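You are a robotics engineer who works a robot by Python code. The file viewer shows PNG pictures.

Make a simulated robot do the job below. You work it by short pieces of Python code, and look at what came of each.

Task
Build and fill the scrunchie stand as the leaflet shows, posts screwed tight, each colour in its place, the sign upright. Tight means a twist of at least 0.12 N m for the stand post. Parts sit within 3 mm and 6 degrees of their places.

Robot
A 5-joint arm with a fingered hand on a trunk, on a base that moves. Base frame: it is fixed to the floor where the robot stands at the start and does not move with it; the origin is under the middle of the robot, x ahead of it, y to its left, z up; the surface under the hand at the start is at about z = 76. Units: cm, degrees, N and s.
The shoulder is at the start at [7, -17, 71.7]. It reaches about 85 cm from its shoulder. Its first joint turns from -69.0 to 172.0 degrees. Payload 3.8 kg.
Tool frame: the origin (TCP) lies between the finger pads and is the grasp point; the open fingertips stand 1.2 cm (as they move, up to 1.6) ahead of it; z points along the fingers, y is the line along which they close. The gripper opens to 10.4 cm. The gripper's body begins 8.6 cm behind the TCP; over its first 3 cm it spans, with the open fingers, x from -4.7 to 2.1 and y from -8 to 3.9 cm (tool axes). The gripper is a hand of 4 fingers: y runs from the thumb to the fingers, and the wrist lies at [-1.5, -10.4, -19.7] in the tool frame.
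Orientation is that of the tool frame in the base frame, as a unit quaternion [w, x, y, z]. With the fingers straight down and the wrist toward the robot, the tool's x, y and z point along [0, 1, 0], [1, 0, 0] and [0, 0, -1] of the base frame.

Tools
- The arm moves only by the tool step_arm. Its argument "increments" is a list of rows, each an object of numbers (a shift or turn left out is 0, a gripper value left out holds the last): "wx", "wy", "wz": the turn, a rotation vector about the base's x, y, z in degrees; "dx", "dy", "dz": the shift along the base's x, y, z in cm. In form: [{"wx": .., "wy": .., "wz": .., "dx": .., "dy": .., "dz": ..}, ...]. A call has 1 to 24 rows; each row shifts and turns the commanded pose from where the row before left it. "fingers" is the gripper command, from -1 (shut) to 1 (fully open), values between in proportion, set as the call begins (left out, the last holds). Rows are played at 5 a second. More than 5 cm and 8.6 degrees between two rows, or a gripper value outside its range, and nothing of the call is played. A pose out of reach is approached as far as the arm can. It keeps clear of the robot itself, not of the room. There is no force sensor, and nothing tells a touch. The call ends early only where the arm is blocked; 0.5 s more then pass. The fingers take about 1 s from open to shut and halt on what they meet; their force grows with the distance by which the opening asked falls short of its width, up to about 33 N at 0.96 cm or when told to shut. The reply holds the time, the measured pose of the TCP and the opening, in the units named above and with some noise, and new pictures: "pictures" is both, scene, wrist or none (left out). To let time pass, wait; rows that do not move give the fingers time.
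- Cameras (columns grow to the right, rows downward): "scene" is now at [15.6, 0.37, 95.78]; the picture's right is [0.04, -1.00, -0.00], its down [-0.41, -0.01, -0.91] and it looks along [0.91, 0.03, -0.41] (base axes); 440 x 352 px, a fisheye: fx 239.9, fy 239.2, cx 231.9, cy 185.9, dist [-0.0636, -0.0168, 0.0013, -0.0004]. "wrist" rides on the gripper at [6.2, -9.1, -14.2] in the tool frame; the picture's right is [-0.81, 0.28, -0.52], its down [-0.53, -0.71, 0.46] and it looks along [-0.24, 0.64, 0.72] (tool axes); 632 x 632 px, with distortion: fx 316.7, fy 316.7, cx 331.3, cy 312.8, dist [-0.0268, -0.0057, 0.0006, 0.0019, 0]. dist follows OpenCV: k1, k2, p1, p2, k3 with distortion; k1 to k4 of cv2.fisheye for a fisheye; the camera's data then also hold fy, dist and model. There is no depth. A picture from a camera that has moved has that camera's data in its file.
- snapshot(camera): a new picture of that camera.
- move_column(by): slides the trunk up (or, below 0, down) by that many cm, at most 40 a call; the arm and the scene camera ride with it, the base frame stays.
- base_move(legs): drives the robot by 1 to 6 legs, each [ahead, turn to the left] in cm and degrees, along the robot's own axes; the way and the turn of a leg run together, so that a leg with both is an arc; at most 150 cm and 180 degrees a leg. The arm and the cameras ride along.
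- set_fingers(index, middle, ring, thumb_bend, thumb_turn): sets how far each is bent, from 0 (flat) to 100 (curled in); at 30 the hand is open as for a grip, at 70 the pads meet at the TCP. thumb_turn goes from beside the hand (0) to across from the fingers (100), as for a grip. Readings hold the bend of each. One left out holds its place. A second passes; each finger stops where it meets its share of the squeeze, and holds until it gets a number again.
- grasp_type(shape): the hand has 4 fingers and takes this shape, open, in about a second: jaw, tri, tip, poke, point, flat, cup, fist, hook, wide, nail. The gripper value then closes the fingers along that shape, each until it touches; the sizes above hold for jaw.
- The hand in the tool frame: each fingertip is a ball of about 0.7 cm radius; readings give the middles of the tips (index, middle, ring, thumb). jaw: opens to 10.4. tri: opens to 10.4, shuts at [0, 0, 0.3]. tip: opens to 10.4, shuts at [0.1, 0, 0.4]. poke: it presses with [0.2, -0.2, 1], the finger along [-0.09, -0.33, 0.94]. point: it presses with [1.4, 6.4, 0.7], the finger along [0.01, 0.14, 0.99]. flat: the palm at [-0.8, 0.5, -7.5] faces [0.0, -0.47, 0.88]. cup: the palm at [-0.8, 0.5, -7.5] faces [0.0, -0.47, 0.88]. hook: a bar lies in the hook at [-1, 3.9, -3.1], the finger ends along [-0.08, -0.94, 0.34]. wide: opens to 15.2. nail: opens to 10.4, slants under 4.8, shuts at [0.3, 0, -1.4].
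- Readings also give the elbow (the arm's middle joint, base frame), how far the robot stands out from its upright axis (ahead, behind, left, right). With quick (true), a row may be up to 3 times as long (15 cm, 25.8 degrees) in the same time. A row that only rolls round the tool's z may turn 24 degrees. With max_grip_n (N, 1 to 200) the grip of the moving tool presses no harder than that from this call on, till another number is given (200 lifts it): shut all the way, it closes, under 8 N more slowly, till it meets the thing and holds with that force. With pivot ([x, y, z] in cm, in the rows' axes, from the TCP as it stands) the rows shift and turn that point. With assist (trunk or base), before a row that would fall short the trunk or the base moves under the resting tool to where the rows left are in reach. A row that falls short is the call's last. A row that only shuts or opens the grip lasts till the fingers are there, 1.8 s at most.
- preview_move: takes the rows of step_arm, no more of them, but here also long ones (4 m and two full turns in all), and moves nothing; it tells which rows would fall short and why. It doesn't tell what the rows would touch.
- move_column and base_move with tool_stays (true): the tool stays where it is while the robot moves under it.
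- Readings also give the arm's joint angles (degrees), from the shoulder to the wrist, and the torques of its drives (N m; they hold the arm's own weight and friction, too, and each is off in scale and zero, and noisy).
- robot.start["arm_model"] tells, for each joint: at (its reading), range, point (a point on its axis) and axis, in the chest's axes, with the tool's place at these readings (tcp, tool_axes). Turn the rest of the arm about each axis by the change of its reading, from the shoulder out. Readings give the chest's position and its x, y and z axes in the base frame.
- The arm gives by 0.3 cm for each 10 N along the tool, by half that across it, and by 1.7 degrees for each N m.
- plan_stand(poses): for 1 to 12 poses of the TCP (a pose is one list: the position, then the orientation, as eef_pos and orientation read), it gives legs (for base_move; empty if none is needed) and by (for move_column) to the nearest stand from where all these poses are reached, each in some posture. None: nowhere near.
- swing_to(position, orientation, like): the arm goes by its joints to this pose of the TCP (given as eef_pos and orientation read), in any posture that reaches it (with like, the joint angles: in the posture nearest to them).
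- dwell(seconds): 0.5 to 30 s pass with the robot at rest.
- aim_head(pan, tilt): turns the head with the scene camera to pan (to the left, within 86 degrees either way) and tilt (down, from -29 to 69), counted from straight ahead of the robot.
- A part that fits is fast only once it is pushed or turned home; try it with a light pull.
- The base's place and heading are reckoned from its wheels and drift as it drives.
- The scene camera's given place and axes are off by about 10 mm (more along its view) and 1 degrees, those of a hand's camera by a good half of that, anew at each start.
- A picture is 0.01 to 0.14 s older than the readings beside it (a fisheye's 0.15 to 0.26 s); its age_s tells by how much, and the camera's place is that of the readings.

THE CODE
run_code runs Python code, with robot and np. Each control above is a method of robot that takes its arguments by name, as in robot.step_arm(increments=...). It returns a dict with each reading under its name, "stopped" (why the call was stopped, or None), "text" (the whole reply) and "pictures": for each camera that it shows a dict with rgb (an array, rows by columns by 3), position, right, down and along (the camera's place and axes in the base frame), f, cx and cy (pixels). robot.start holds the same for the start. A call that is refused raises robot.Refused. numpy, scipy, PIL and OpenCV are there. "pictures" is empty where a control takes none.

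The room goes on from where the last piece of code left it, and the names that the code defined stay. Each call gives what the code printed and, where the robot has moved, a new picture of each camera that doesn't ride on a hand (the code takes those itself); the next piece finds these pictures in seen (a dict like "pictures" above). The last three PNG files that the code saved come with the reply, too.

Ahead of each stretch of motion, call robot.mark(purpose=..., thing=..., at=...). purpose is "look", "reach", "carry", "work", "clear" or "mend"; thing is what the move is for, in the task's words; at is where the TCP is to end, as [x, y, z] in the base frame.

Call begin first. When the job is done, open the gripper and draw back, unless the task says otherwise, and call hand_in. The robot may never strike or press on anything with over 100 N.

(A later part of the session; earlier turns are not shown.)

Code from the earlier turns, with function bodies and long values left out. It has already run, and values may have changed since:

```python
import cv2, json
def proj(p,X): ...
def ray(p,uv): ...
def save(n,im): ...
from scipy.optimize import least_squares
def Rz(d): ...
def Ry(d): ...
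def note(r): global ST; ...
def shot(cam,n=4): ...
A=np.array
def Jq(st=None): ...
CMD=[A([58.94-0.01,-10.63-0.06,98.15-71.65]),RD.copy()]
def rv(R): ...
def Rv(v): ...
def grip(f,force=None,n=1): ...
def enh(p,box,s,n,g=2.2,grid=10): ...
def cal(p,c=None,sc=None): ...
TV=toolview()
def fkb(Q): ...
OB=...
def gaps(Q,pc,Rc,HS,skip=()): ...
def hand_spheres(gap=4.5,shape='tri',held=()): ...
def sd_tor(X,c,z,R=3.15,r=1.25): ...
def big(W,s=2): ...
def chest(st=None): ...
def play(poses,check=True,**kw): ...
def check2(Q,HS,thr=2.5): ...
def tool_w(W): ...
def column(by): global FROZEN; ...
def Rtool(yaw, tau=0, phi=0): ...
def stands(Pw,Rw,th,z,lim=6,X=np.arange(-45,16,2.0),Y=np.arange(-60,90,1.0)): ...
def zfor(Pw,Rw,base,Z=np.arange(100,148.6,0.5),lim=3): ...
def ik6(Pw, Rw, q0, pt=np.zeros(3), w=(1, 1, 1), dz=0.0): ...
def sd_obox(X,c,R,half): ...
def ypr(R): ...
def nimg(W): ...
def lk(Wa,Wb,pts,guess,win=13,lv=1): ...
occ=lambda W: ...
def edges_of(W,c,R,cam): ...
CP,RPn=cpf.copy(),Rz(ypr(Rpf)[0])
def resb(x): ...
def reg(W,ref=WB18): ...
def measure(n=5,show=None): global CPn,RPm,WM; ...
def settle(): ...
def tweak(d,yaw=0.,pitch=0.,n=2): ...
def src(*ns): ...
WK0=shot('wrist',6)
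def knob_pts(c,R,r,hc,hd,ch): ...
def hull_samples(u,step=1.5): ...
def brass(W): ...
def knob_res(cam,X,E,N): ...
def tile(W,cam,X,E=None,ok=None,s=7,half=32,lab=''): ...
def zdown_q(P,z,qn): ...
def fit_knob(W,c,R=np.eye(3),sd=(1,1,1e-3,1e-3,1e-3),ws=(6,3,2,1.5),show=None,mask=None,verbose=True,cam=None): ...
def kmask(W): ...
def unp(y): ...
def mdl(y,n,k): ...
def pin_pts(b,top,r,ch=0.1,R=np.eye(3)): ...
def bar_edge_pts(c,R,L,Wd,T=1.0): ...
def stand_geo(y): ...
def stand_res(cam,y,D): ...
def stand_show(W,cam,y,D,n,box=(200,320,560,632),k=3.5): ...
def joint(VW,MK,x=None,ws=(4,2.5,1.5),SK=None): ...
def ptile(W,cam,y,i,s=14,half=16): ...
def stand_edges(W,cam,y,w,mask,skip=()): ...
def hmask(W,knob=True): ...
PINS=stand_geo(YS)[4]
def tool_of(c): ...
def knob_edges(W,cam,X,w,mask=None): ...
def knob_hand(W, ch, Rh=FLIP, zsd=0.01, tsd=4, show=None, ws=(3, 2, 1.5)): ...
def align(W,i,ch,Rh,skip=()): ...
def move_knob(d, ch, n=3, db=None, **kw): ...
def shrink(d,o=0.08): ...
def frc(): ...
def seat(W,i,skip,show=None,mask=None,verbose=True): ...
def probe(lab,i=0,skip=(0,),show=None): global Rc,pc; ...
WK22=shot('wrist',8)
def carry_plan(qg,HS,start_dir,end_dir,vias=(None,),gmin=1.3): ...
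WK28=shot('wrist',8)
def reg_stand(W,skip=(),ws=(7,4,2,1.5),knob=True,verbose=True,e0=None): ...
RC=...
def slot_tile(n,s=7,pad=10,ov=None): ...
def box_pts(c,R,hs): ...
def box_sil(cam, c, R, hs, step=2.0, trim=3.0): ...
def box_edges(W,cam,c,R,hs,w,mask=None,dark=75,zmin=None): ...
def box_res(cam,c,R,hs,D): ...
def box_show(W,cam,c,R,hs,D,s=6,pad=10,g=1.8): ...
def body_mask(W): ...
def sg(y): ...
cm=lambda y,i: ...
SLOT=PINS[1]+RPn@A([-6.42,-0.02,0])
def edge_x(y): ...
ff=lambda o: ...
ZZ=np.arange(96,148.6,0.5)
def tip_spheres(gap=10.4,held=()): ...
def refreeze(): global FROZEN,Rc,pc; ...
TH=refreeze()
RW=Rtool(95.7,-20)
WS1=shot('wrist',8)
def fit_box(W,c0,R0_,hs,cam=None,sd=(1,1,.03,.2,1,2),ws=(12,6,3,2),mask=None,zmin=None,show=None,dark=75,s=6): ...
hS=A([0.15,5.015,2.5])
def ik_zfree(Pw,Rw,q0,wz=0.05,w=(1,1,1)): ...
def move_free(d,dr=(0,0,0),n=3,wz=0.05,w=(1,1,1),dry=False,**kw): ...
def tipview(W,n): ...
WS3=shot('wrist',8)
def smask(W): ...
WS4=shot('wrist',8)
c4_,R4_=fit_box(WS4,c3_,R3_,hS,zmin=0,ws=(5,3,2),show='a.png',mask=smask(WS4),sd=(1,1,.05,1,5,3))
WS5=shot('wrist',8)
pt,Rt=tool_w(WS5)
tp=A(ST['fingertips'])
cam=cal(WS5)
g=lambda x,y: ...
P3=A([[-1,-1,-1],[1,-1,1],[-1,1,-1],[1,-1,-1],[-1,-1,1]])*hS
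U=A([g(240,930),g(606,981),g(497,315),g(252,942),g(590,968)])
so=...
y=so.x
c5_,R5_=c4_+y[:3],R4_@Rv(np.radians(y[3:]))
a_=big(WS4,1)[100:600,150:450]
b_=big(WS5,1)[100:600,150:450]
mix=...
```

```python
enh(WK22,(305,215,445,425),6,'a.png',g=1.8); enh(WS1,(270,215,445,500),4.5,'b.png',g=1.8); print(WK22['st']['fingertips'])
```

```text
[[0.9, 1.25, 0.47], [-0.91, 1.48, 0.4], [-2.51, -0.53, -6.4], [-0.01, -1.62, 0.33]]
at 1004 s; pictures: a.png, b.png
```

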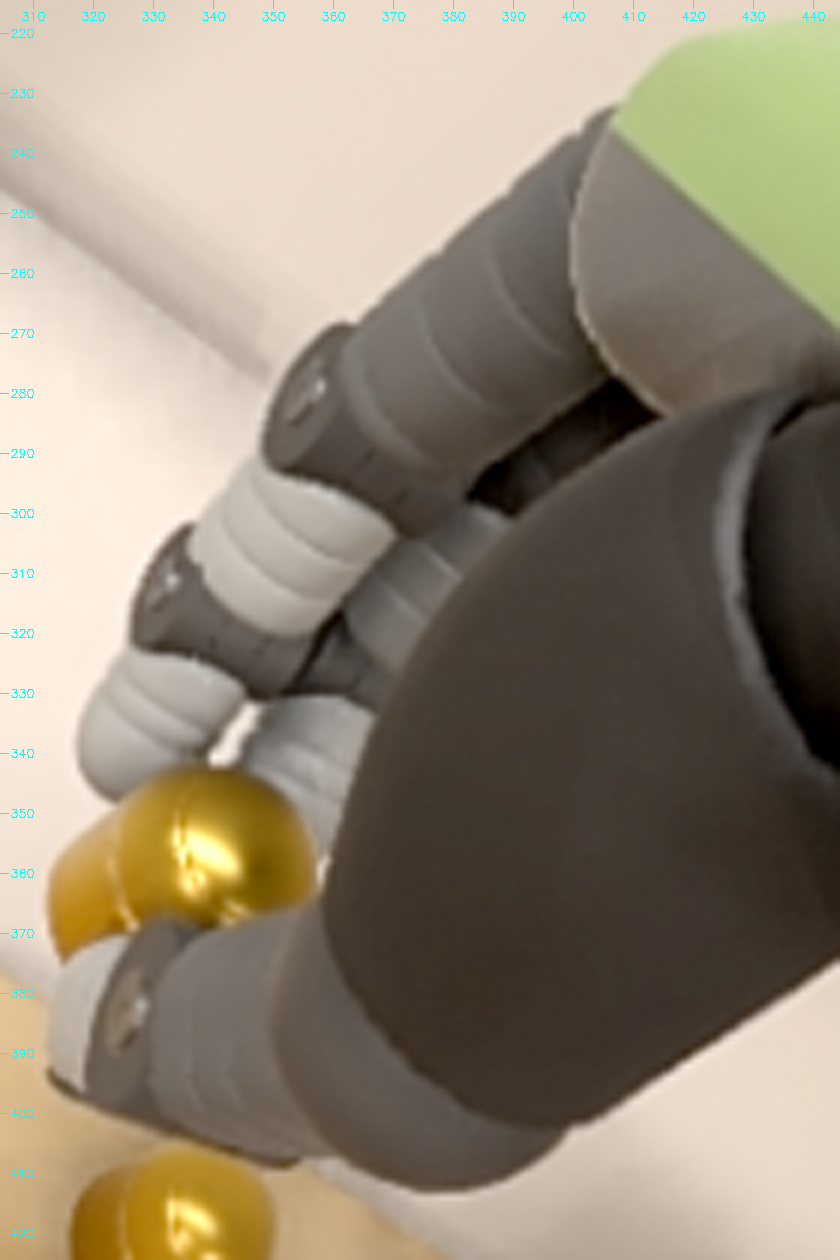

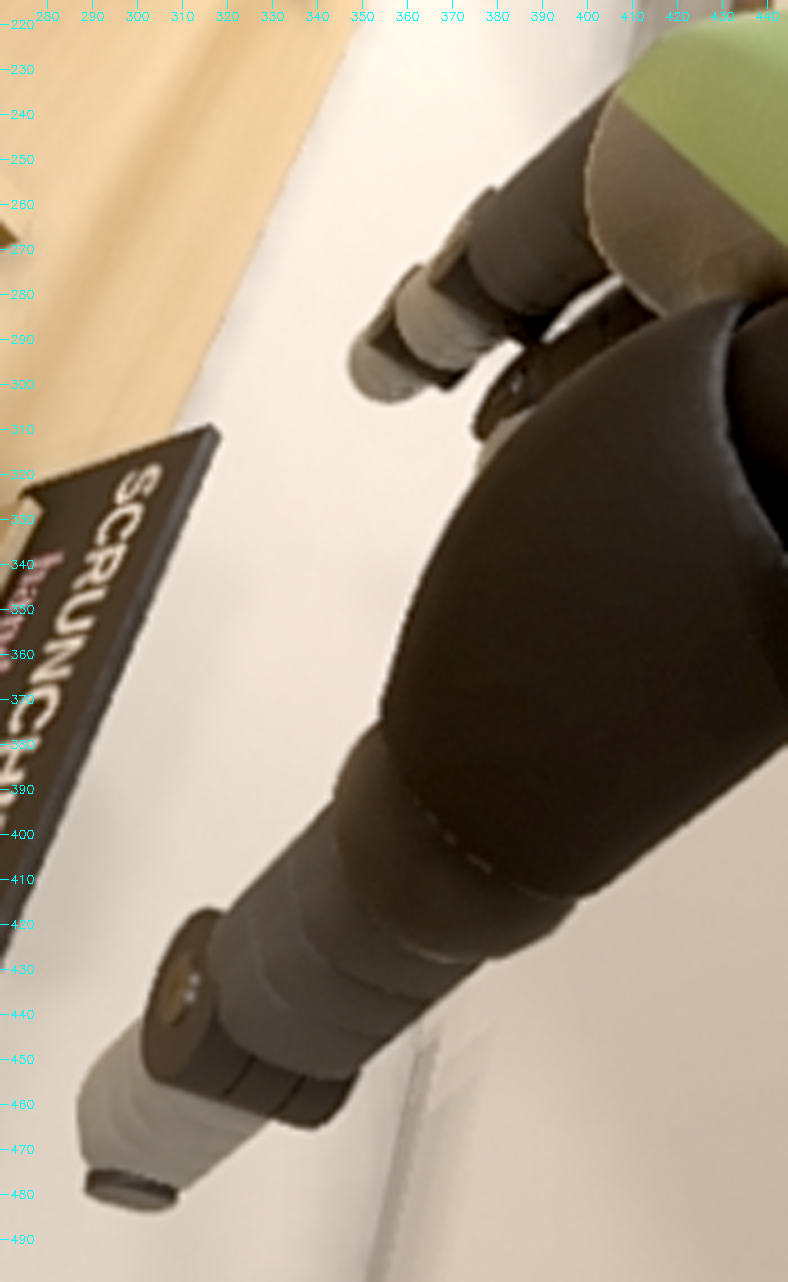

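```python
def onx(u,x):
    d=ray(TV,u)[0]; return TV['position']+d*(x-TV['position'][0])/d[0]
for x in (1.55,1.7,1.85,2.0):
    a_,b_=onx((332.5,312.5),x),onx((355.5,280.5),x+0.1); print(x,'DIP',a_.round(2),'PIP',b_.round(2),'tip-DIP',np.linalg.norm((a_-[0.9,1.25,0.47])[1:]).round(2),'DIP-PIP',np.linalg.norm((a_-b_)[1:]).round(2))
for x in (0.7,0.85,1.0,1.15):
    a_,b_=onx((325.5,383),x),onx((309,435),x); print(x,'IP closed',a_.round(2),np.linalg.norm((a_-[0,-1.62,0.33])[1:]).round(2),'IP open',b_.round(2),np.linalg.norm((b_-[0,-5.95,0.25])[1:]).round(2))
# other openings of the index, for the link lengths
for n in ('WK20','WK0','WB15'): print(n,globals()[n]['st']['fingertips'])
save('a.png',np.hstack([enh(globals()[n],(305,235,415,365),5,'tmp.png',g=1.8) for n in ('WK28','WK0')]))
```

```text
1.55 DIP [ 1.55  2.19 -0.9 ] PIP [ 1.65  3.43 -2.97] tip-DIP 1.66 DIP-PIP 2.41
1.7 DIP [ 1.7   1.8  -1.33] PIP [ 1.8   2.99 -3.34] tip-DIP 1.88 DIP-PIP 2.34
1.85 DIP [ 1.85  1.42 -1.76] PIP [ 1.95  2.56 -3.72] tip-DIP 2.24 DIP-PIP 2.26
2.0 DIP [ 2.    1.03 -2.2 ] PIP [ 2.1   2.12 -4.09] tip-DIP 2.67 DIP-PIP 2.19
0.7 IP closed [ 0.7  -2.49 -1.36] 1.9 IP open [ 0.7  -5.27 -1.47] 1.84
0.85 IP closed [ 0.85 -2.69 -1.71] 2.31 IP open [ 0.85 -5.4  -1.82] 2.14
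1.0 IP closed [ 1.   -2.9  -2.07] 2.72 IP open [ 1.   -5.53 -2.17] 2.46
1.15 IP closed [ 1.15 -3.1  -2.42] 3.13 IP open [ 1.15 -5.67 -2.52] 2.79
WK20 [[0.9, 2.4, 0.29], [-0.93, 2.34, 0.35], [-2.39, -0.65, -5.55], [0.02, -2.41, 0.22]]
WK0 [[0.92, 2.98, 0.41], [-0.87, 2.94, 0.38], [-2.53, -0.75, -5.61], [-0.02, -3.07, 0.33]]
WB15 [[0.95, 1.88, 0.42], [-0.87, 1.94, 0.3], [-2.53, -0.41, -6.61], [-0.03, -1.95, 0.16]]
at 1004 s; pictures: tmp.png, a.png
```

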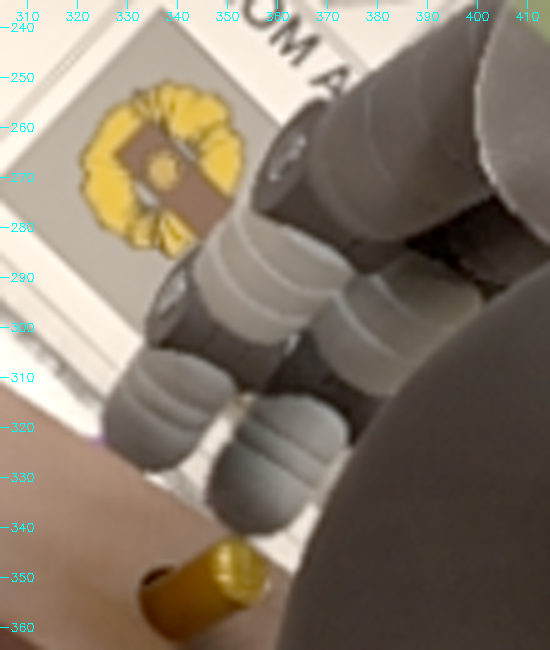

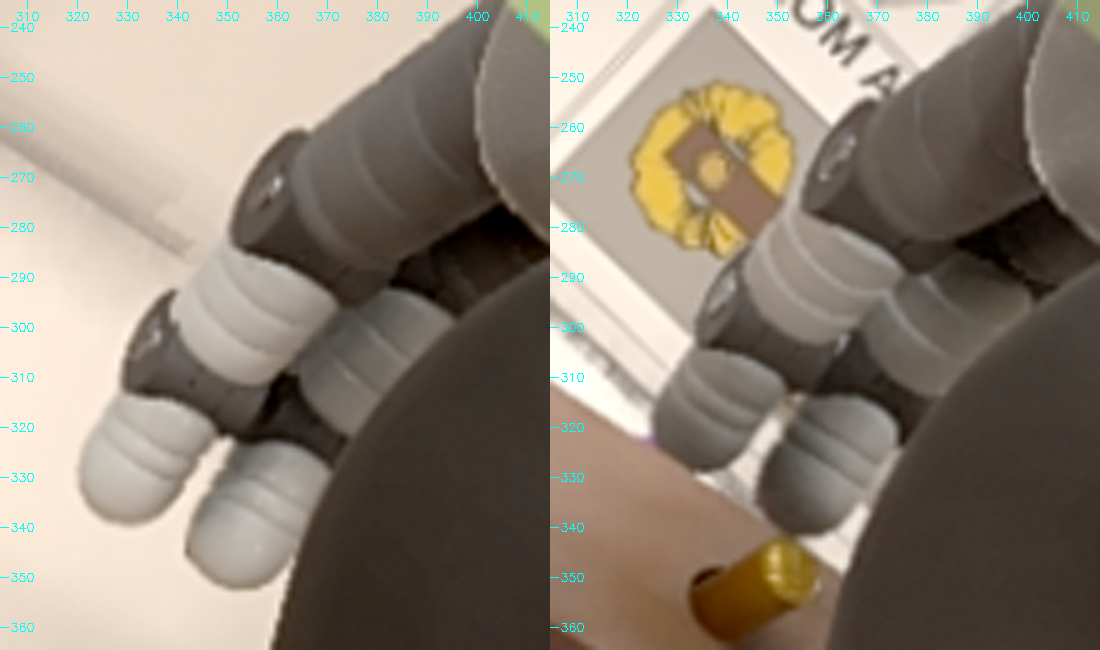

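```python
obs=[(WK22,(332.5,312.5),(355.5,280.5)),(WK28,(334.5,303.5),(358.5,273.5)),(WK0,(339,293.5),(363,267)),(WS1,(357,282),(371.5,267))]
PN=A([0,-0.47,0.88]); PU=A([0,0.88,0.47])   # palm normal, along the flat fingers
def fchain(g,a):
    M=g[:3]; Rb=Rv(PN*np.radians(a[0])); pts=[M]; ang=np.cumsum(np.radians(a[1:]))
    for l,t in zip(g[3:6],ang): pts.append(pts[-1]+l*(Rb@(PU*np.cos(t)+PN*np.sin(t))))
    return A(pts),Rb@A([1,0,0.])
def fres(y):
    g=y[:8]; o=[(g-A([1.3,3,-7.8,4.3,2.4,1.8,.78,.72]))/A([.3,.6,.6,.6,.4,.3,.04,.04])]
    for i,(W,ud,up) in enumerate(obs):
        P,ax=fchain(g,y[8+4*i:12+4*i]); o+=[(P[3]-A(W['st']['fingertips'][0]))/0.06,(proj(TV,[P[2]+g[7]*ax,P[1]+g[6]*ax])-A([ud,up])).ravel()/1.0]
    return np.concatenate(o)
so=least_squares(fres,np.r_[[1.3,3,-7.8,4.3,2.4,1.8,.78,.72],np.tile([0,55,15,5],4)]); y=so.x; print(y[:8].round(2),np.abs(so.fun).max().round(1)); C=np.linalg.inv(so.jac.T@so.jac)
for i in range(4):
    P,ax=fchain(y[:8],y[8+4*i:12+4*i]); print(y[8+4*i:12+4*i].round(0),P.round(2).tolist())
sm=np.random.default_rng(0).multivariate_normal(y,C,200); print('sd PIP',np.std([fchain(s[:8],s[8:12])[0][1] for s in sm],0).round(2))
# top views of the stacks
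def topv(n,z,box=(-8.5,1.5,-10,10),s=50):
    W=globals()[n]; cam=RC[n]; xs=np.arange(box[1],box[0],-1/s); ys=np.arange(box[3],box[2],-1/s); XX,YY=np.meshgrid(xs,ys,indexing='ij'); P=PINS[1]+np.c_[XX.ravel(),YY.ravel(),0*XX.ravel()]@RPn.T; P[:,2]=z; u=proj(cam,P).astype(np.float32)
    im=cv2.remap(big(W,1),u[:,0].reshape(XX.shape),u[:,1].reshape(XX.shape),cv2.INTER_CUBIC)
    for yc in (10.6,0,-10.6): cv2.circle(im,(int((box[3]-yc)*s),int(box[1]*s)),int(4.4*s),(0,255,255),1)
    return im
save('a.png',np.vstack([topv(n,86.0) for n in ('WK38','WK6','WK1')]))
```

```text
[ 0.97  2.49 -7.6   4.48  2.42  1.67  0.78  0.71] 1.1
[ 1. 53. 36. -1.] [[0.97, 2.49, -7.6], [0.92, 3.15, -3.19], [0.92, 2.02, -1.06], [0.92, 1.27, 0.44]]
[ 0. 46. 41. -2.] [[0.97, 2.49, -7.6], [0.97, 3.72, -3.31], [0.97, 2.71, -1.12], [0.97, 2.06, 0.42]]
[ 1. 39. 36. 10.] [[0.97, 2.49, -7.6], [0.94, 4.19, -3.47], [0.93, 3.64, -1.13], [0.93, 2.98, 0.41]]
[ 8. 35.  8. -4.] [[0.97, 2.49, -7.6], [0.45, 4.46, -3.63], [0.2, 5.21, -1.35], [0.01, 5.86, 0.18]]
sd PIP [0.05 0.17 0.15]
at 1004 s; pictures: a.png
```

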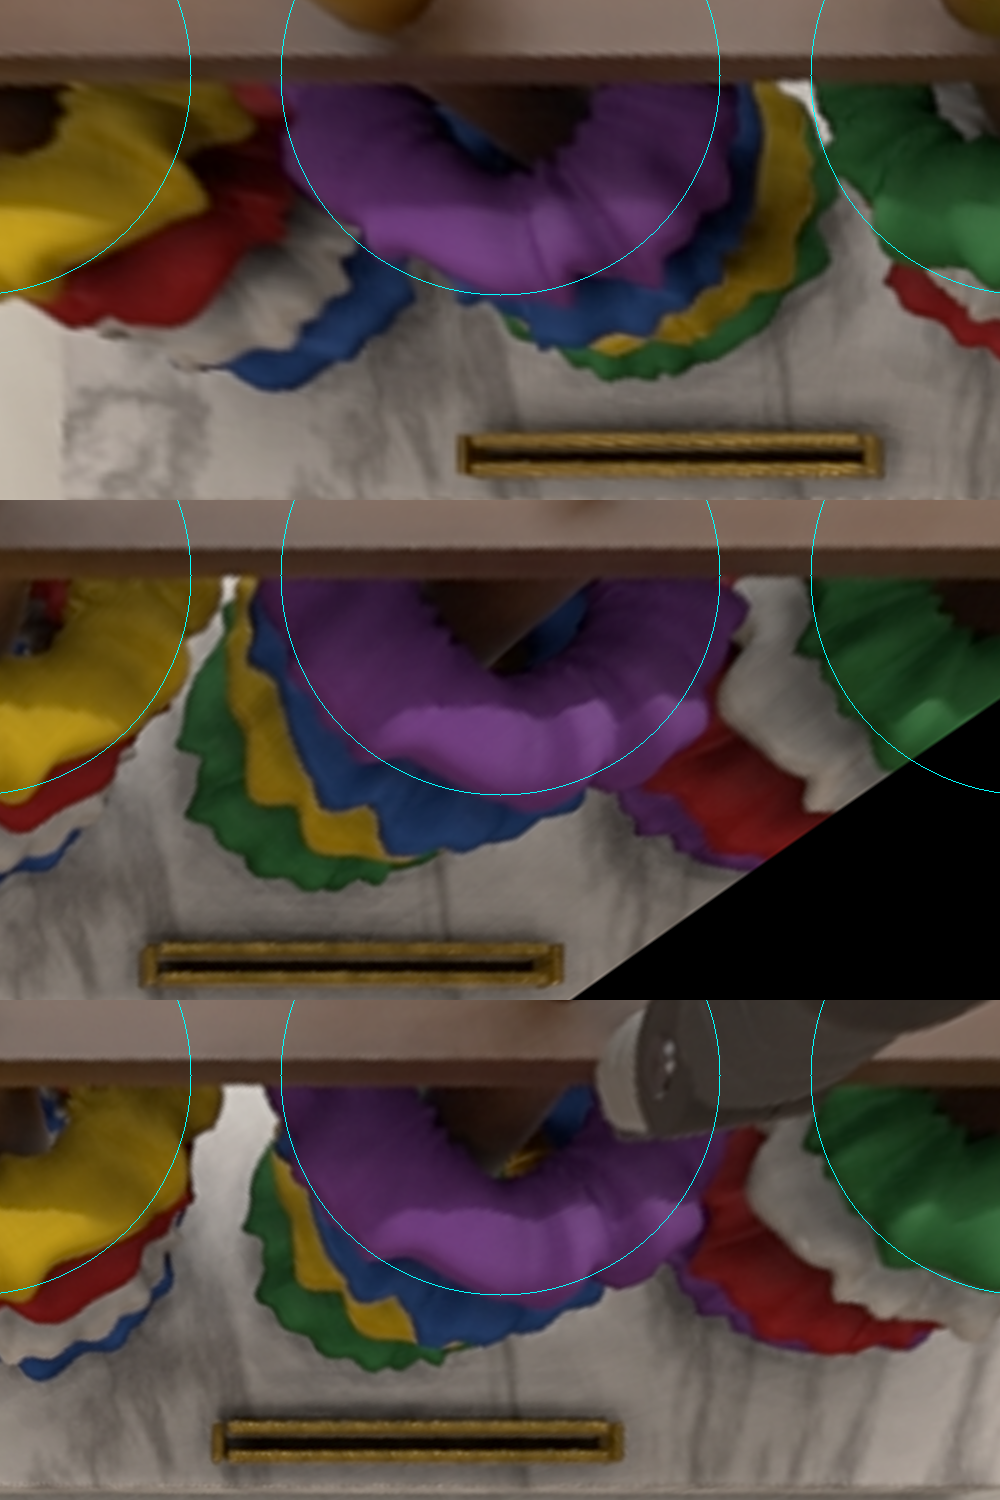

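```python
def pinch_model(hf=0.72,ht=0.72):
    S=[]; k=hf-0.7
    for x,dz in ((0.92,0),(-0.9,0)):
        K=A([[x,hf,0.4,0.72],[x,1.55+0.85*k,-1.05,0.78],[x,2.8+0.68*k,-3.15,0.86],[x*0.85+0.15,2.6,-7.6,1.1]]); S+=[K[i]+(K[i+1]-K[i])*f for i in range(3) for f in np.linspace(0,1,7)]
    K=A([[-2.6,2.5,-7.7,1.1],[-2.55,1.0,-3.8,0.9],[-2.5,-0.7,-5.8,0.8]]); S+=[K[i]+(K[i+1]-K[i])*f for i in range(2) for f in np.linspace(0,1,5)]
    S+=[[0,-ht,0.25,0.78],[0,-ht-0.9,-1.4,0.95],[0.3,-ht/2-2.3,-5,1.45],[0.5,-3.9,-8.2,1.9]]+[[x,2.2,-8.6,1.8] for x in(0.3,-2.9)]
    return A(S)
def grip_pose(c,R,y0,tau,dep,phi=-6):
    Rw=R@Rtool(0,tau,phi); return c+R@A([0,y0,2.5-dep])-Rw@A([0,0,0.32]),Rw
def ring_gap(P,Rw,S):
    X=P+S[:,:3]@Rw.T; o={}
    for i,n in enumerate('LMR'): o[n]=min((sd_tor(X,PINS[i][:2],z)-S[:,3]).min() for z in (79.3,81.5,83.75,86.0))
    o['bar']=(OB['bar'](X)-S[:,3]).min(); return {k:round(float(v),2) for k,v in o.items()}
SM=pinch_model(); SO=pinch_model(1.0,1.0); CSL=A([SLOT[0],SLOT[1],80.6])
for sg_ in (1,-1):
    for tau in (0,10,15,20,25,30,35):
        y0=-sg_*(4.5-0.9*np.cos(np.radians(tau))); dep=0.45+0.9*np.sin(np.radians(tau))
        print(sg_,tau,round(y0,2),round(dep,2),'seated',ring_gap(*grip_pose(CSL,RPn,y0,sg_*tau,dep),SM),'open, 0.4 up',ring_gap(*grip_pose(CSL+[0,0,.4],RPn,y0,sg_*tau,dep),SO))
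cS2=A([85.1,-34.15,79.3]); RS2=Rz(5.9)@Ry(5)
for sg_ in (1,-1):
    for tau in (15,20,25,30):
        y0=-sg_*(4.5-0.9*np.cos(np.radians(tau))); dep=0.45+0.9*np.sin(np.radians(tau)); P1,R1=grip_pose(cS2,RS2,y0,sg_*tau,dep); P2,R2=grip_pose(CSL,RPn,y0,sg_*tau,dep)
        for th in (40,50,60,67,73.2,80,87,94,100,104.5,110,120):
            a=zfor(P1,R1,(9.9,-26.1,th),Z=ZZ,lim=4); b=zfor(P2,R2,(9.9,-26.1,th),Z=ZZ,lim=4)
            if ff(a) or ff(b): print(sg_,tau,'th',th,'| pick',ff(a),'| place',ff(b))
```

```text
1 0 -3.6 0.45 seated {'L': 8.61, 'M': -0.4, 'R': 2.07, 'bar': 1.97} open, 0.4 up {'L': 8.58, 'M': -0.4, 'R': 2.03, 'bar': 1.79}
1 10 -3.61 0.61 seated {'L': 9.25, 'M': -0.01, 'R': 1.49, 'bar': 1.97} open, 0.4 up {'L': 9.2, 'M': -0.04, 'R': 1.43, 'bar': 1.79}
1 15 -3.63 0.68 seated {'L': 9.41, 'M': 0.21, 'R': 1.15, 'bar': 1.97} open, 0.4 up {'L': 9.3, 'M': 0.16, 'R': 1.15, 'bar': 1.81}
1 20 -3.65 0.76 seated {'L': 9.48, 'M': 0.46, 'R': 0.75, 'bar': 1.99} open, 0.4 up {'L': 9.35, 'M': 0.37, 'R': 0.86, 'bar': 1.83}
1 25 -3.68 0.83 seated {'L': 9.54, 'M': 0.72, 'R': 0.41, 'bar': 1.99} open, 0.4 up {'L': 9.41, 'M': 0.6, 'R': 0.54, 'bar': 1.87}
1 30 -3.72 0.9 seated {'L': 9.6, 'M': 0.99, 'R': 0.03, 'bar': 1.99} open, 0.4 up {'L': 9.48, 'M': 0.85, 'R': 0.22, 'bar': 1.89}
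1 35 -3.76 0.97 seated {'L': 9.68, 'M': 1.17, 'R': -0.27, 'bar': 2.0} open, 0.4 up {'L': 9.56, 'M': 1.01, 'R': -0.13, 'bar': 1.94}
-1 0 3.6 0.45 seated {'L': 2.03, 'M': -0.41, 'R': 7.76, 'bar': 1.97} open, 0.4 up {'L': 1.99, 'M': -0.41, 'R': 7.84, 'bar': 1.79}
-1 10 3.61 0.61 seated {'L': 1.48, 'M': -0.02, 'R': 8.52, 'bar': 1.97} open, 0.4 up {'L': 1.39, 'M': -0.06, 'R': 8.57, 'bar': 1.8}
-1 15 3.63 0.68 seated {'L': 1.14, 'M': 0.2, 'R': 8.91, 'bar': 1.98} open, 0.4 up {'L': 1.11, 'M': 0.14, 'R': 8.95, 'bar': 1.81}
-1 20 3.65 0.76 seated {'L': 0.82, 'M': 0.44, 'R': 9.31, 'bar': 1.99} open, 0.4 up {'L': 0.79, 'M': 0.36, 'R': 9.36, 'bar': 1.84}
-1 25 3.68 0.83 seated {'L': 0.45, 'M': 0.7, 'R': 9.58, 'bar': 2.02} open, 0.4 up {'L': 0.47, 'M': 0.59, 'R': 9.45, 'bar': 1.88}
-1 30 3.72 0.9 seated {'L': 0.12, 'M': 0.98, 'R': 9.64, 'bar': 2.01} open, 0.4 up {'L': 0.12, 'M': 0.84, 'R': 9.52, 'bar': 1.91}
-1 35 3.76 0.97 seated {'L': -0.24, 'M': 1.16, 'R': 9.72, 'bar': 1.99} open, 0.4 up {'L': -0.2, 'M': 0.99, 'R': 9.6, 'bar': 1.96}
1 15 th 40 | pick 115.0[-56,113,77,1,150] | place 
1 15 th 50 | pick 120.8[-55,96,71,1,141] | place 
1 15 th 60 | pick 126.3[-51,79,61,5,132] | place 
1 15 th 67 | pick 129.8[-48,69,50,11,127] | place 
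1 15 th 73.2 | pick 132.2[-44,62,37,18,123] | place 
1 15 th 120 | pick  | place 128.9[-36,48,121,-103,143]
1 20 th 40 | pick 113.4[-52,110,76,5,150] | place 
1 20 th 60 | pick 126.2[-47,76,57,11,131] | place 
1 20 th 67 | pick 129.8[-44,67,45,18,126] | place 
1 20 th 73.2 | pick 131.7[-40,60,30,26,123] | place 
1 20 th 120 | pick  | place 126.4[-40,52,126,-103,152]
1 25 th 40 | pick 112.0[-48,107,75,9,149] | place 
1 25 th 60 | pick 126.0[-44,73,53,17,130] | place 
1 25 th 67 | pick 129.4[-40,65,39,25,126] | place 
1 25 th 73.2 | pick 130.7[-36,59,24,34,124] | place 
1 25 th 120 | pick  | place 123.8[-45,58,131,-103,161]
1 30 th 40 | pick 110.6[-44,103,74,13,150] | place 
1 30 th 60 | pick 125.6[-40,71,49,23,130] | place 
1 30 th 67 | pick 128.6[-36,63,33,32,127] | place 
-1 15 th 40 | pick 131.6[22,30,59,-54,23] | place 
-1 15 th 50 | pick 140.5[20,34,35,-33,32] | place 
-1 20 th 40 | pick 122.5[23,34,76,-72,19] | place 
-1 20 th 50 | pick 134.8[13,38,56,-50,33] | place 
-1 20 th 60 | pick 141.4[11,40,33,-32,42] | place 
-1 25 th 40 | pick 97.5[45,39,91,-106,2] 109.3[31,37,88,-93,11] | place 
-1 25 th 50 | pick 129.0[11,41,68,-63,31] | place 
-1 25 th 60 | pick 137.5[5,43,49,-46,43] | place 
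-1 25 th 67 | pick 141.2[3,44,34,-35,48] | place 
-1 30 th 50 | pick 122.8[12,44,78,-75,27] | place 
-1 30 th 60 | pick 133.4[1,46,60,-57,42] | place 
-1 30 th 67 | pick 138.1[-2,46,46,-46,49] | place 
-1 30 th 73.2 | pick 141.0[-2,46,32,-36,53] | place
at 1004 s; pictures: none, as the robot has not moved
```

```python
TAU=22; Y0=-3.65; DEP=0.8
for tau in (18,22):
  P2,R2=grip_pose(CSL,RPn,Y0,tau,DEP)
  for th in range(106,160,4):
    for z,q,s in zfor(P2,R2,(9.9,-26.1,th),Z=ZZ,lim=2):
        g,_,_=gaps(A([q]),A([9.9,-26.1,z]),Rz(th),hand_spheres(0.3,'tri')[:15]); p_,R_,pts=fkb(A([q])); print(tau,th,round(z,1),q.round(0),'s',round(s,2),'elbow',(A([9.9,-26.1,z])+Rz(th)@pts[0,2]).round(0),{k:round(float(v.min()),1) for k,v in g.items() if v.min()<4})
P2,R2=grip_pose(CSL,RPn,Y0,TAU,DEP)
for th in (73.2,85,96,105):
    for z in (120,126,132,138):
        print(th,z,[(X_,round(Y_),q.round(0).astype(int).tolist()) for X_,Y_,q in stands(P2,R2,th,z,lim=5,X=A([-10,-5,0,5,10.]),Y=np.arange(-60,40,1.)) if q[0]<100])
```

```text
18 114 122.4 [ -30.   50.  131. -112.  138.] s 2.27 elbow [ 50. -10. 102.] {'pR': 1.2, 'kR': 1.0, 'kM': 3.4, 'bar': 0.9, 'pinR': 1.5}
18 118 125.8 [ -36.   50.  127. -105.  145.] s 2.24 elbow [ 49.  -9. 106.] {'pR': 1.2, 'kR': 1.0, 'kM': 3.4, 'bar': 0.9, 'pinR': 1.5}
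18 122 128.7 [ -40.   50.  122. -100.  151.] s 2.12 elbow [ 49.  -7. 110.] {'pR': 1.2, 'kR': 1.0, 'kM': 3.4, 'bar': 0.9, 'pinR': 1.5}
18 126 131.2 [-44.  49. 118. -96. 156.] s 1.99 elbow [ 48.  -6. 113.] {'pR': 1.2, 'kR': 1.0, 'kM': 3.4, 'bar': 0.9, 'pinR': 1.5}
18 130 133.3 [-47.  48. 114. -92. 161.] s 1.86 elbow [ 47.  -5. 116.] {'pR': 1.2, 'kR': 1.0, 'kM': 3.4, 'bar': 0.9, 'pinR': 1.5}
18 134 135.2 [-50.  47. 110. -88. 165.] s 1.68 elbow [ 46.  -4. 118.] {'pR': 1.2, 'kR': 1.0, 'kM': 3.4, 'bar': 0.9, 'pinR': 1.5}
18 138 137.0 [-52.  45. 106. -84. 168.] s 1.55 elbow [ 45.  -3. 120.] {'pR': 1.2, 'kR': 1.0, 'kM': 3.4, 'bar': 0.9, 'pinR': 1.5}
22 114 120.9 [ -32.   53.  135. -111.  144.] s 2.51 elbow [ 51.  -9. 102.] {'pR': 1.0, 'kR': 0.6, 'kM': 3.6, 'bar': 0.9, 'pinR': 1.4}
22 118 124.0 [ -39.   54.  130. -105.  152.] s 2.54 elbow [ 51.  -8. 107.] {'pR': 1.0, 'kR': 0.6, 'kM': 3.6, 'bar': 0.9, 'pinR': 1.4}
22 122 126.6 [ -44.   54.  126. -101.  158.] s 2.35 elbow [ 50.  -7. 110.] {'pR': 1.0, 'kR': 0.6, 'kM': 3.6, 'bar': 0.9, 'pinR': 1.4}
22 126 128.8 [-49.  54. 123. -97. 164.] s 2.25 elbow [ 49.  -5. 113.] {'pR': 1.0, 'kR': 0.6, 'kM': 3.6, 'bar': 0.9, 'pinR': 1.4}
22 130 130.6 [-52.  53. 119. -93. 169.] s 2.06 elbow [ 48.  -3. 116.] {'pR': 1.0, 'kR': 0.6, 'kM': 3.6, 'bar': 0.9, 'pinR': 1.4}
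73.2 120 [(np.float64(-10.0), -11, [-20, 49, 128, -83, 105]), (np.float64(-10.0), -6, [-39, 69, 133, -78, 130])]
73.2 126 []
73.2 132 []
73.2 138 []
85 120 [(np.float64(-10.0), -25, [-4, 44, 113, -86, 101])]
85 126 []
85 132 []
85 138 []
96 120 [(np.float64(-10.0), -40, [10, 44, 90, -82, 99]), (np.float64(-5.0), -33, [-3, 46, 109, -91, 108])]
96 126 [(np.float64(-10.0), -32, [-7, 47, 96, -76, 111])]
96 132 []
96 138 []
105 120 [(np.float64(-10.0), -49, [21, 46, 68, -73, 97]), (np.float64(-5.0), -46, [12, 46, 84, -83, 104]), (np.float64(0.0), -40, [0, 47, 103, -94, 112])]
105 126 [(np.float64(-10.0), -45, [10, 46, 71, -68, 105]), (np.float64(-5.0), -40, [-3, 47, 91, -79, 115])]
105 132 [(np.float64(-10.0), -35, [-13, 49, 83, -65, 122]), (np.float64(-10.0), -25, [-37, 58, 98, -66, 144])]
105 138 []
at 1004 s; pictures: none, as the robot has not moved
```

```python
robot.mark(purpose='mend',thing='sign: new grip on its faces at the right top corner',at=[85.7,-37.8,81.3])
grip(1.0); print(ST['fingertips'],frc())
column(10.5); pc,Rc=chest(); note(robot.grasp_type(shape='tri')); print(pc,ST['eef_pos'],ST['fingertips'])
WS6=shot('wrist',8); save('b.png',big(WS6))
cS2,RS2=fit_box(WS6,cS2,RS2,hS,zmin=0,ws=(8,5,3,2),show='a.png',sd=(1,1,.04,.3,5,2),s=8); print(ypr(RS2))
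```

```text
[[0.03, 5.77, 0.22], [-0.93, -0.34, -4.65], [-2.53, -0.68, -5.59], [0.0, -5.9, 0.25]] [-0.7  0.1 -0.8]
[  9.93       -26.08       136.31210664] [84.44, -34.22, 91.9] [[0.88, 5.53, 0.45], [-0.92, 5.16, 0.44], [-2.53, -0.68, -5.59], [0.0, -5.9, 0.25]]
  box [ 84.78 -34.38  79.29] dx [-0.32 -0.23 -0.01 -0.23 -4.79  0.45] n 91 mad 0.12
[ 6.4 -0.2  0.2]
at 1013 s; pictures: scene, b.png, a.png
```

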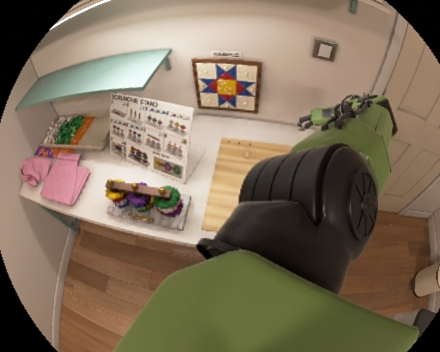

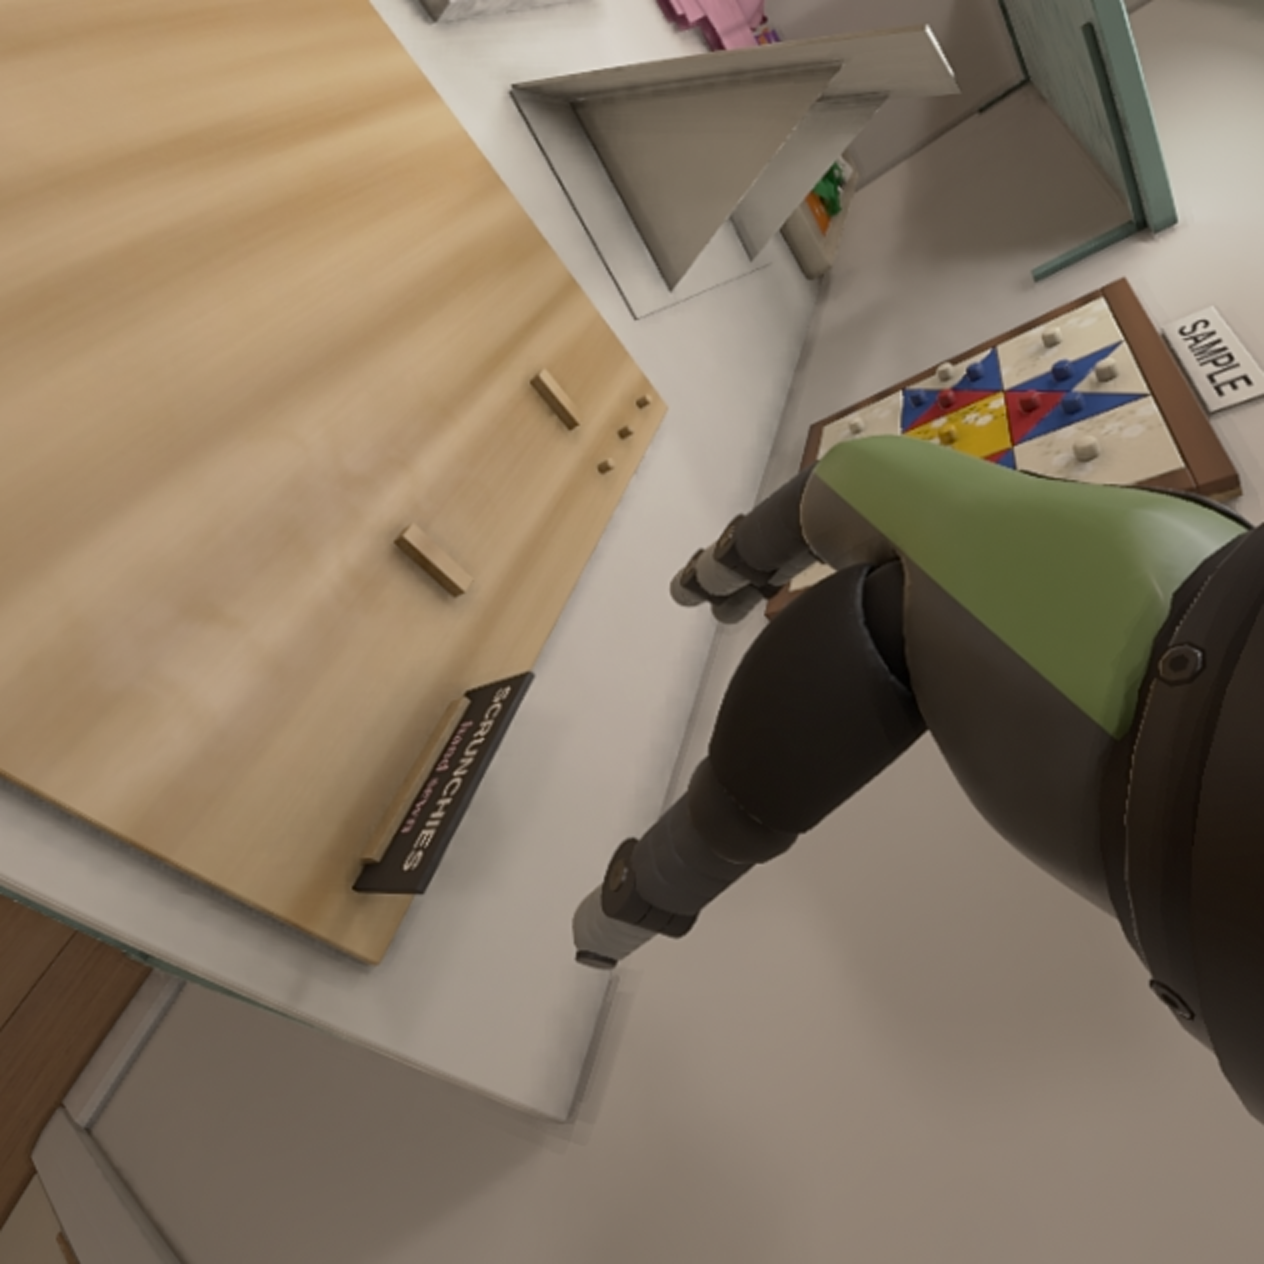

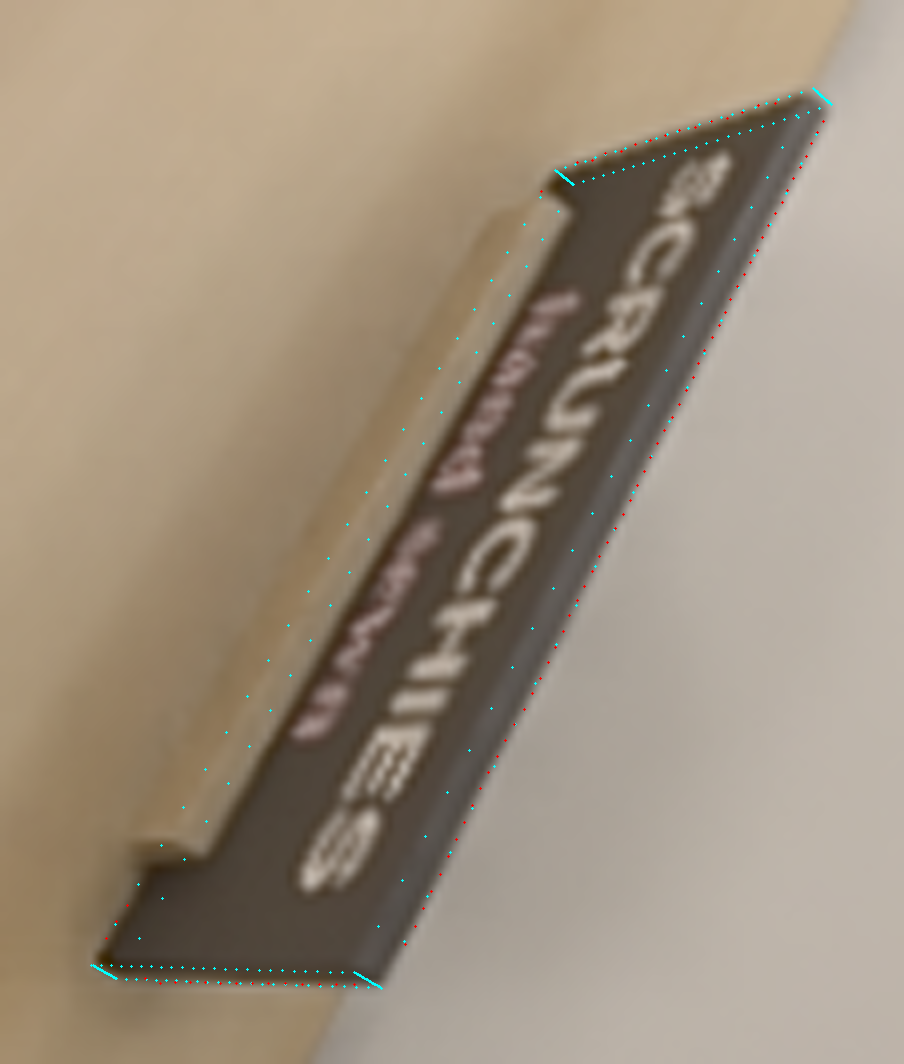

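```python
cS2[2]=79.3; RS2=Rz(6.3); OB['sign']=lambda X:sd_obox(X,cS2,RS2,hS); DEP=0.85
P1,R1=grip_pose(cS2,RS2,Y0,TAU,DEP,-5); o=[s for s in zfor(P1,R1,(pc[0],pc[1],TH),Z=ZZ,lim=4) if s[1][0]<100]; print(ff(o),o[0][2],P1.round(2)); zk,qS,_=o[0]
qS,e,ep=ik6(P1,R1,qS,dz=zk-pc[2]); print(qS.round(1),e.round(2),pc[2]-zk)
Q,ps=carry_plan(qS,hand_spheres(7,'tri'),None,None); print(A(Q)[::11].round(0)); check2(Q[:40],hand_spheres(10.4,'tri'),5)
```

```text
133.3[-29,55,18,34,114] -7.460288480524744 [ 85.16 -38.13  81.25]
[-29.   55.2  18.2  33.9 113.6] [0.05 0.06 0.06] 3.0511323683114426
  gaps {} zmax 91.9
   rows 17
  gaps {} zmax 91.9
   rows 17
[[ 84.4 -34.2  91.9]
 [ 84.  -34.7  91.2]
 [ 83.8 -35.3  90.5]
 [ 83.8 -35.9  89.7]
 [ 83.9 -36.5  88.9]
 [ 84.1 -37.   88.1]
 [ 84.4 -37.5  87.2]
 [ 84.7 -37.8  86.2]
 [ 85.  -38.1  85.3]
 [ 85.2 -38.1  84.3]]
[[-48.  70.  33.  56.  40.]
 [-48.  69.  33.  54.  52.]
 [-48.  68.  33.  51.  61.]
 [-47.  67.  33.  47.  69.]
 [-46.  66.  32.  44.  76.]
 [-44.  64.  31.  41.  82.]
 [-42.  62.  30.  38.  88.]
 [-38.  60.  27.  36.  95.]
 [-34.  58.  23.  35. 103.]
 [-29.  55.  18.  34. 114.]]
  gaps {} zmax 91.9
at 1013 s; pictures: none, as the robot has not moved
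```

```python
P1,R1=grip_pose(cS2,RS2,Y0,TAU,DEP,-3); o=[s for s in zfor(P1,R1,(pc[0],pc[1],TH),Z=ZZ,lim=4) if s[1][0]<100]; print(ff(o),o[0][2],P1.round(2)); zk,qS,_=o[0]
qS,e,ep=ik6(P1,R1,qS,dz=zk-pc[2]); print(qS.round(1),e.round(2),pc[2]-zk); assert pc[2]-zk>2.9
Q,ps=carry_plan(qS,hand_spheres(7,'tri'),None,None); assert len(ps)<22
play(ps,fingers=-0.55,max_grip_n=15); settle(); print(ST['eef_pos'],Jq(),ST['finger_gap'],ST['fingertips'])
WS7=shot('wrist',8); save('b.png',big(WS7))
c7,R7=fit_box(WS7,cS2,RS2,hS,zmin=0,ws=(8,5,3,2),show='a.png',sd=(1,1,.04,.3,3,2)); print(ypr(R7))
pt,Rt=tool_w(WS7); tp=A(ST['fingertips']); print('tips in sign frame',[(R7.T@(pt+Rt@t-c7)).round(2) for t in tp[[0,1,3]]],np.degrees(rv(Rt@R1.T)).round(2))
```

```text
132.4[-33,57,22,33,117] -4.754842980739289 [ 85.17 -38.13  81.25]
[-33.3  57.   22.4  32.9 117.1] [0. 0. 0.] 3.919592551225577
  gaps {} zmax 91.9
   rows 17
  gaps {} zmax 91.9
   rows 17
[[ 84.4 -34.2  91.9]
 [ 84.1 -34.7  91.3]
 [ 83.9 -35.2  90.7]
 [ 83.9 -35.8  90. ]
 [ 84.  -36.4  89.3]
 [ 84.2 -36.9  88.5]
 [ 84.5 -37.4  87.7]
 [ 84.8 -37.8  86.9]
 [ 85.  -38.   86.1]
 [ 85.2 -38.1  85.2]]
[85.13, -38.21, 85.14] [-32.6  56.8  21.1  34.2 116.6] 2.23 [[0.8, 1.87, 0.44], [-0.87, 1.85, 0.34], [-2.54, -0.74, -5.51], [-0.01, -1.85, 0.31]]
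  box [ 84.86 -34.3   79.32] dx [ 0.09  0.08  0.02 -0.03  0.61  0.13] n 83 mad 0.12
[ 6.4 -0.   0.6]
tips in sign frame [array([ 1.73, -3.04,  5.93]), array([ 1.72, -4.62,  5.38]), array([-1.98, -3.78,  5.5 ])] [ 0.56 -0.18  0.37]
at 1019 s; pictures: scene, b.png, a.png
```

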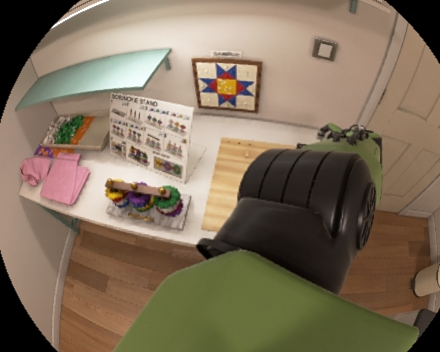

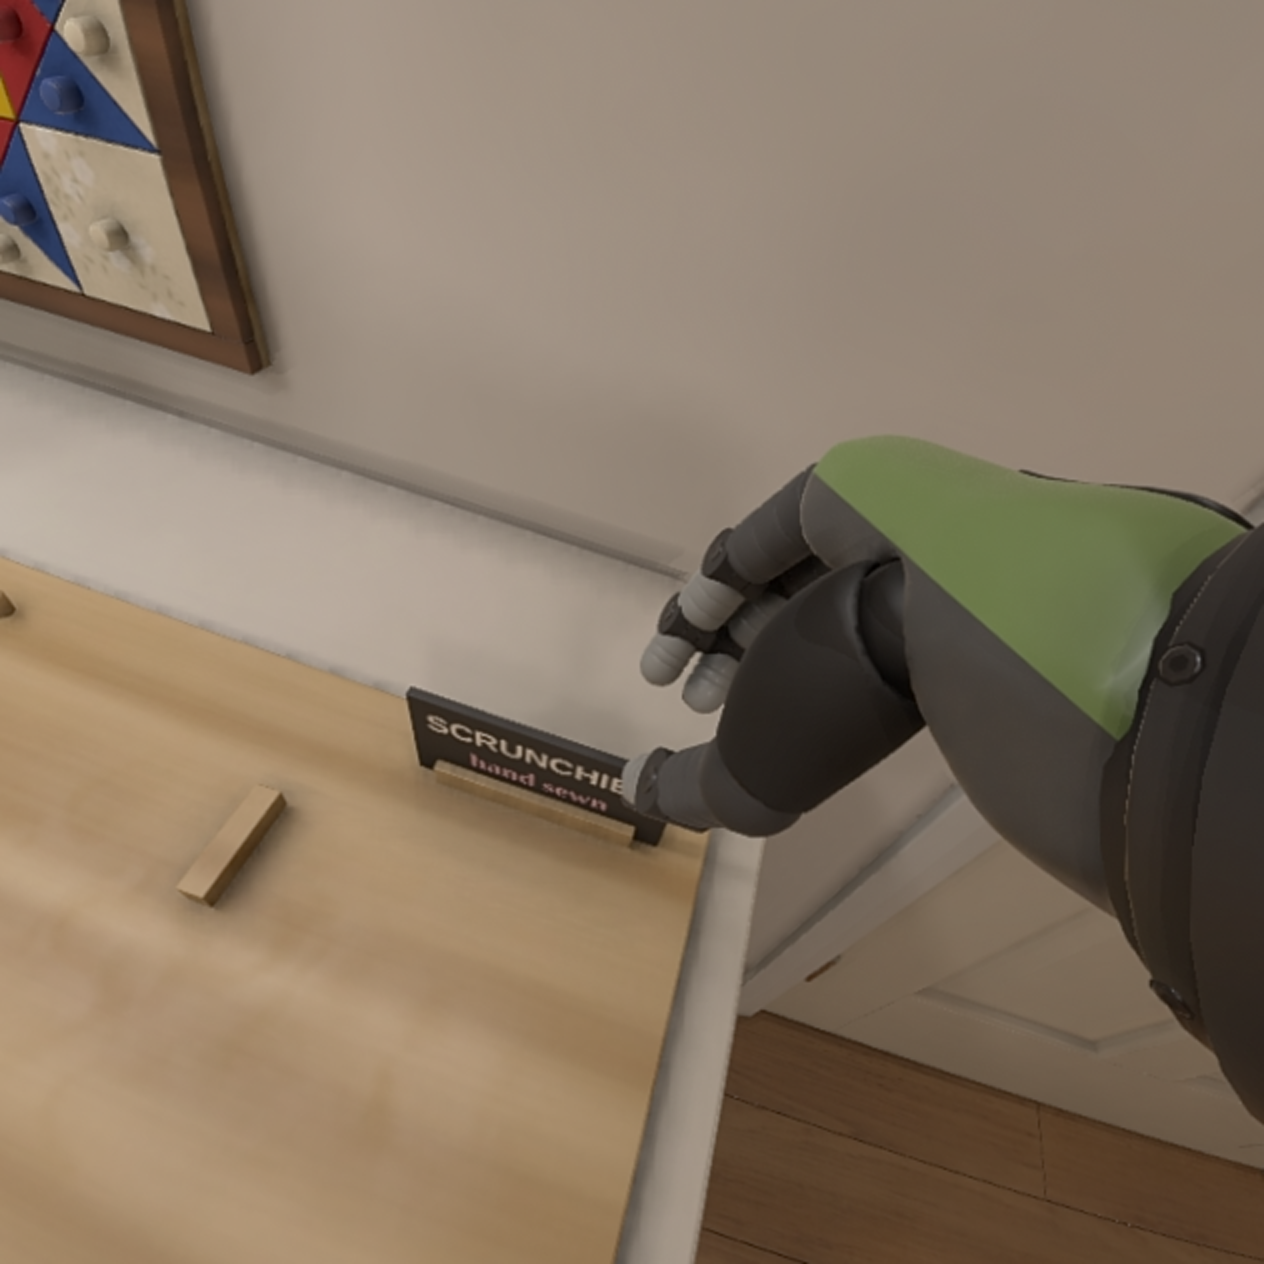

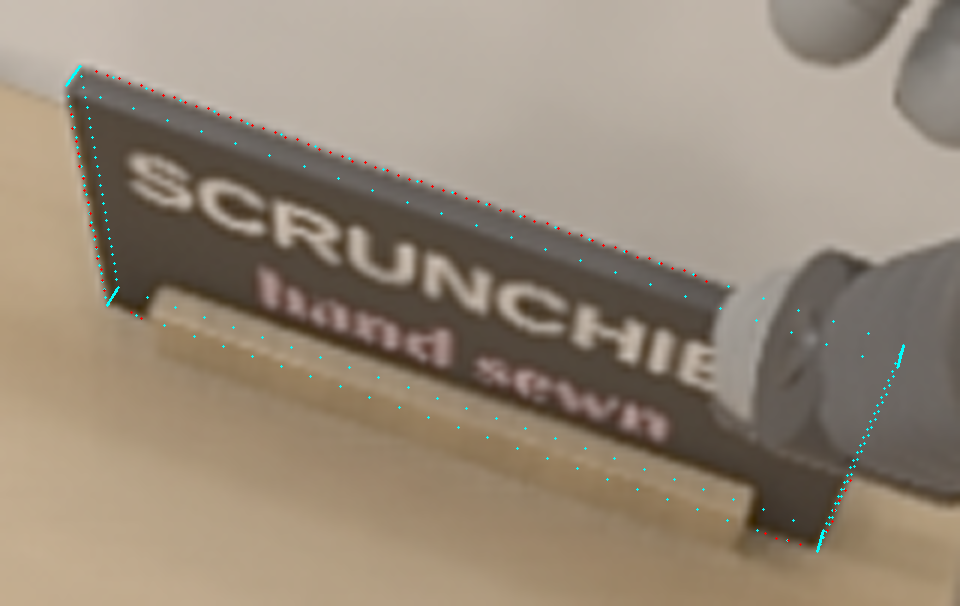

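```python
ez=move_free(RS2@A([0.06,0.2,0]),n=2); pt0=pc+Rc@CMD[0]
dz=-(5.6+ez-(2.5-DEP)); print(dz); column(dz); pc,Rc=chest(); print(ST['eef_pos'],frc())
WS8=shot('wrist',8); save('b.png',big(WS8))
c8,R8=fit_box(WS8,c7,R7,hS,zmin=0,ws=(6,3,2),show='a.png',sd=(1,1,.04,.3,3,2)); print(ypr(R8))
pt,Rt=tool_w(WS8); tp=A(ST['fingertips']); print('tips in sign frame',[(R8.T@(pt+Rt@t-c8)).round(2) for t in tp[[0,1,3]]])
```

```text
q [-33.3  57.   22.8  32.4 117.2] z off -0.04 rot off [0. 0. 0.]
-3.9069916382545213
[85.33, -38.02, 81.11] [ 0.8  0.9 -1.6]
  box [ 84.86 -34.25  79.32] dx [-0.    0.05  0.   -0.05 -0.1   0.08] n 97 mad 0.12
[ 6.5 -0.1  0.5]
tips in sign frame [array([ 1.8 , -2.92,  2.04]), array([ 1.79, -4.5 ,  1.49]), array([-1.91, -3.65,  1.61])]
at 1020 s; pictures: scene, b.png, a.png
```

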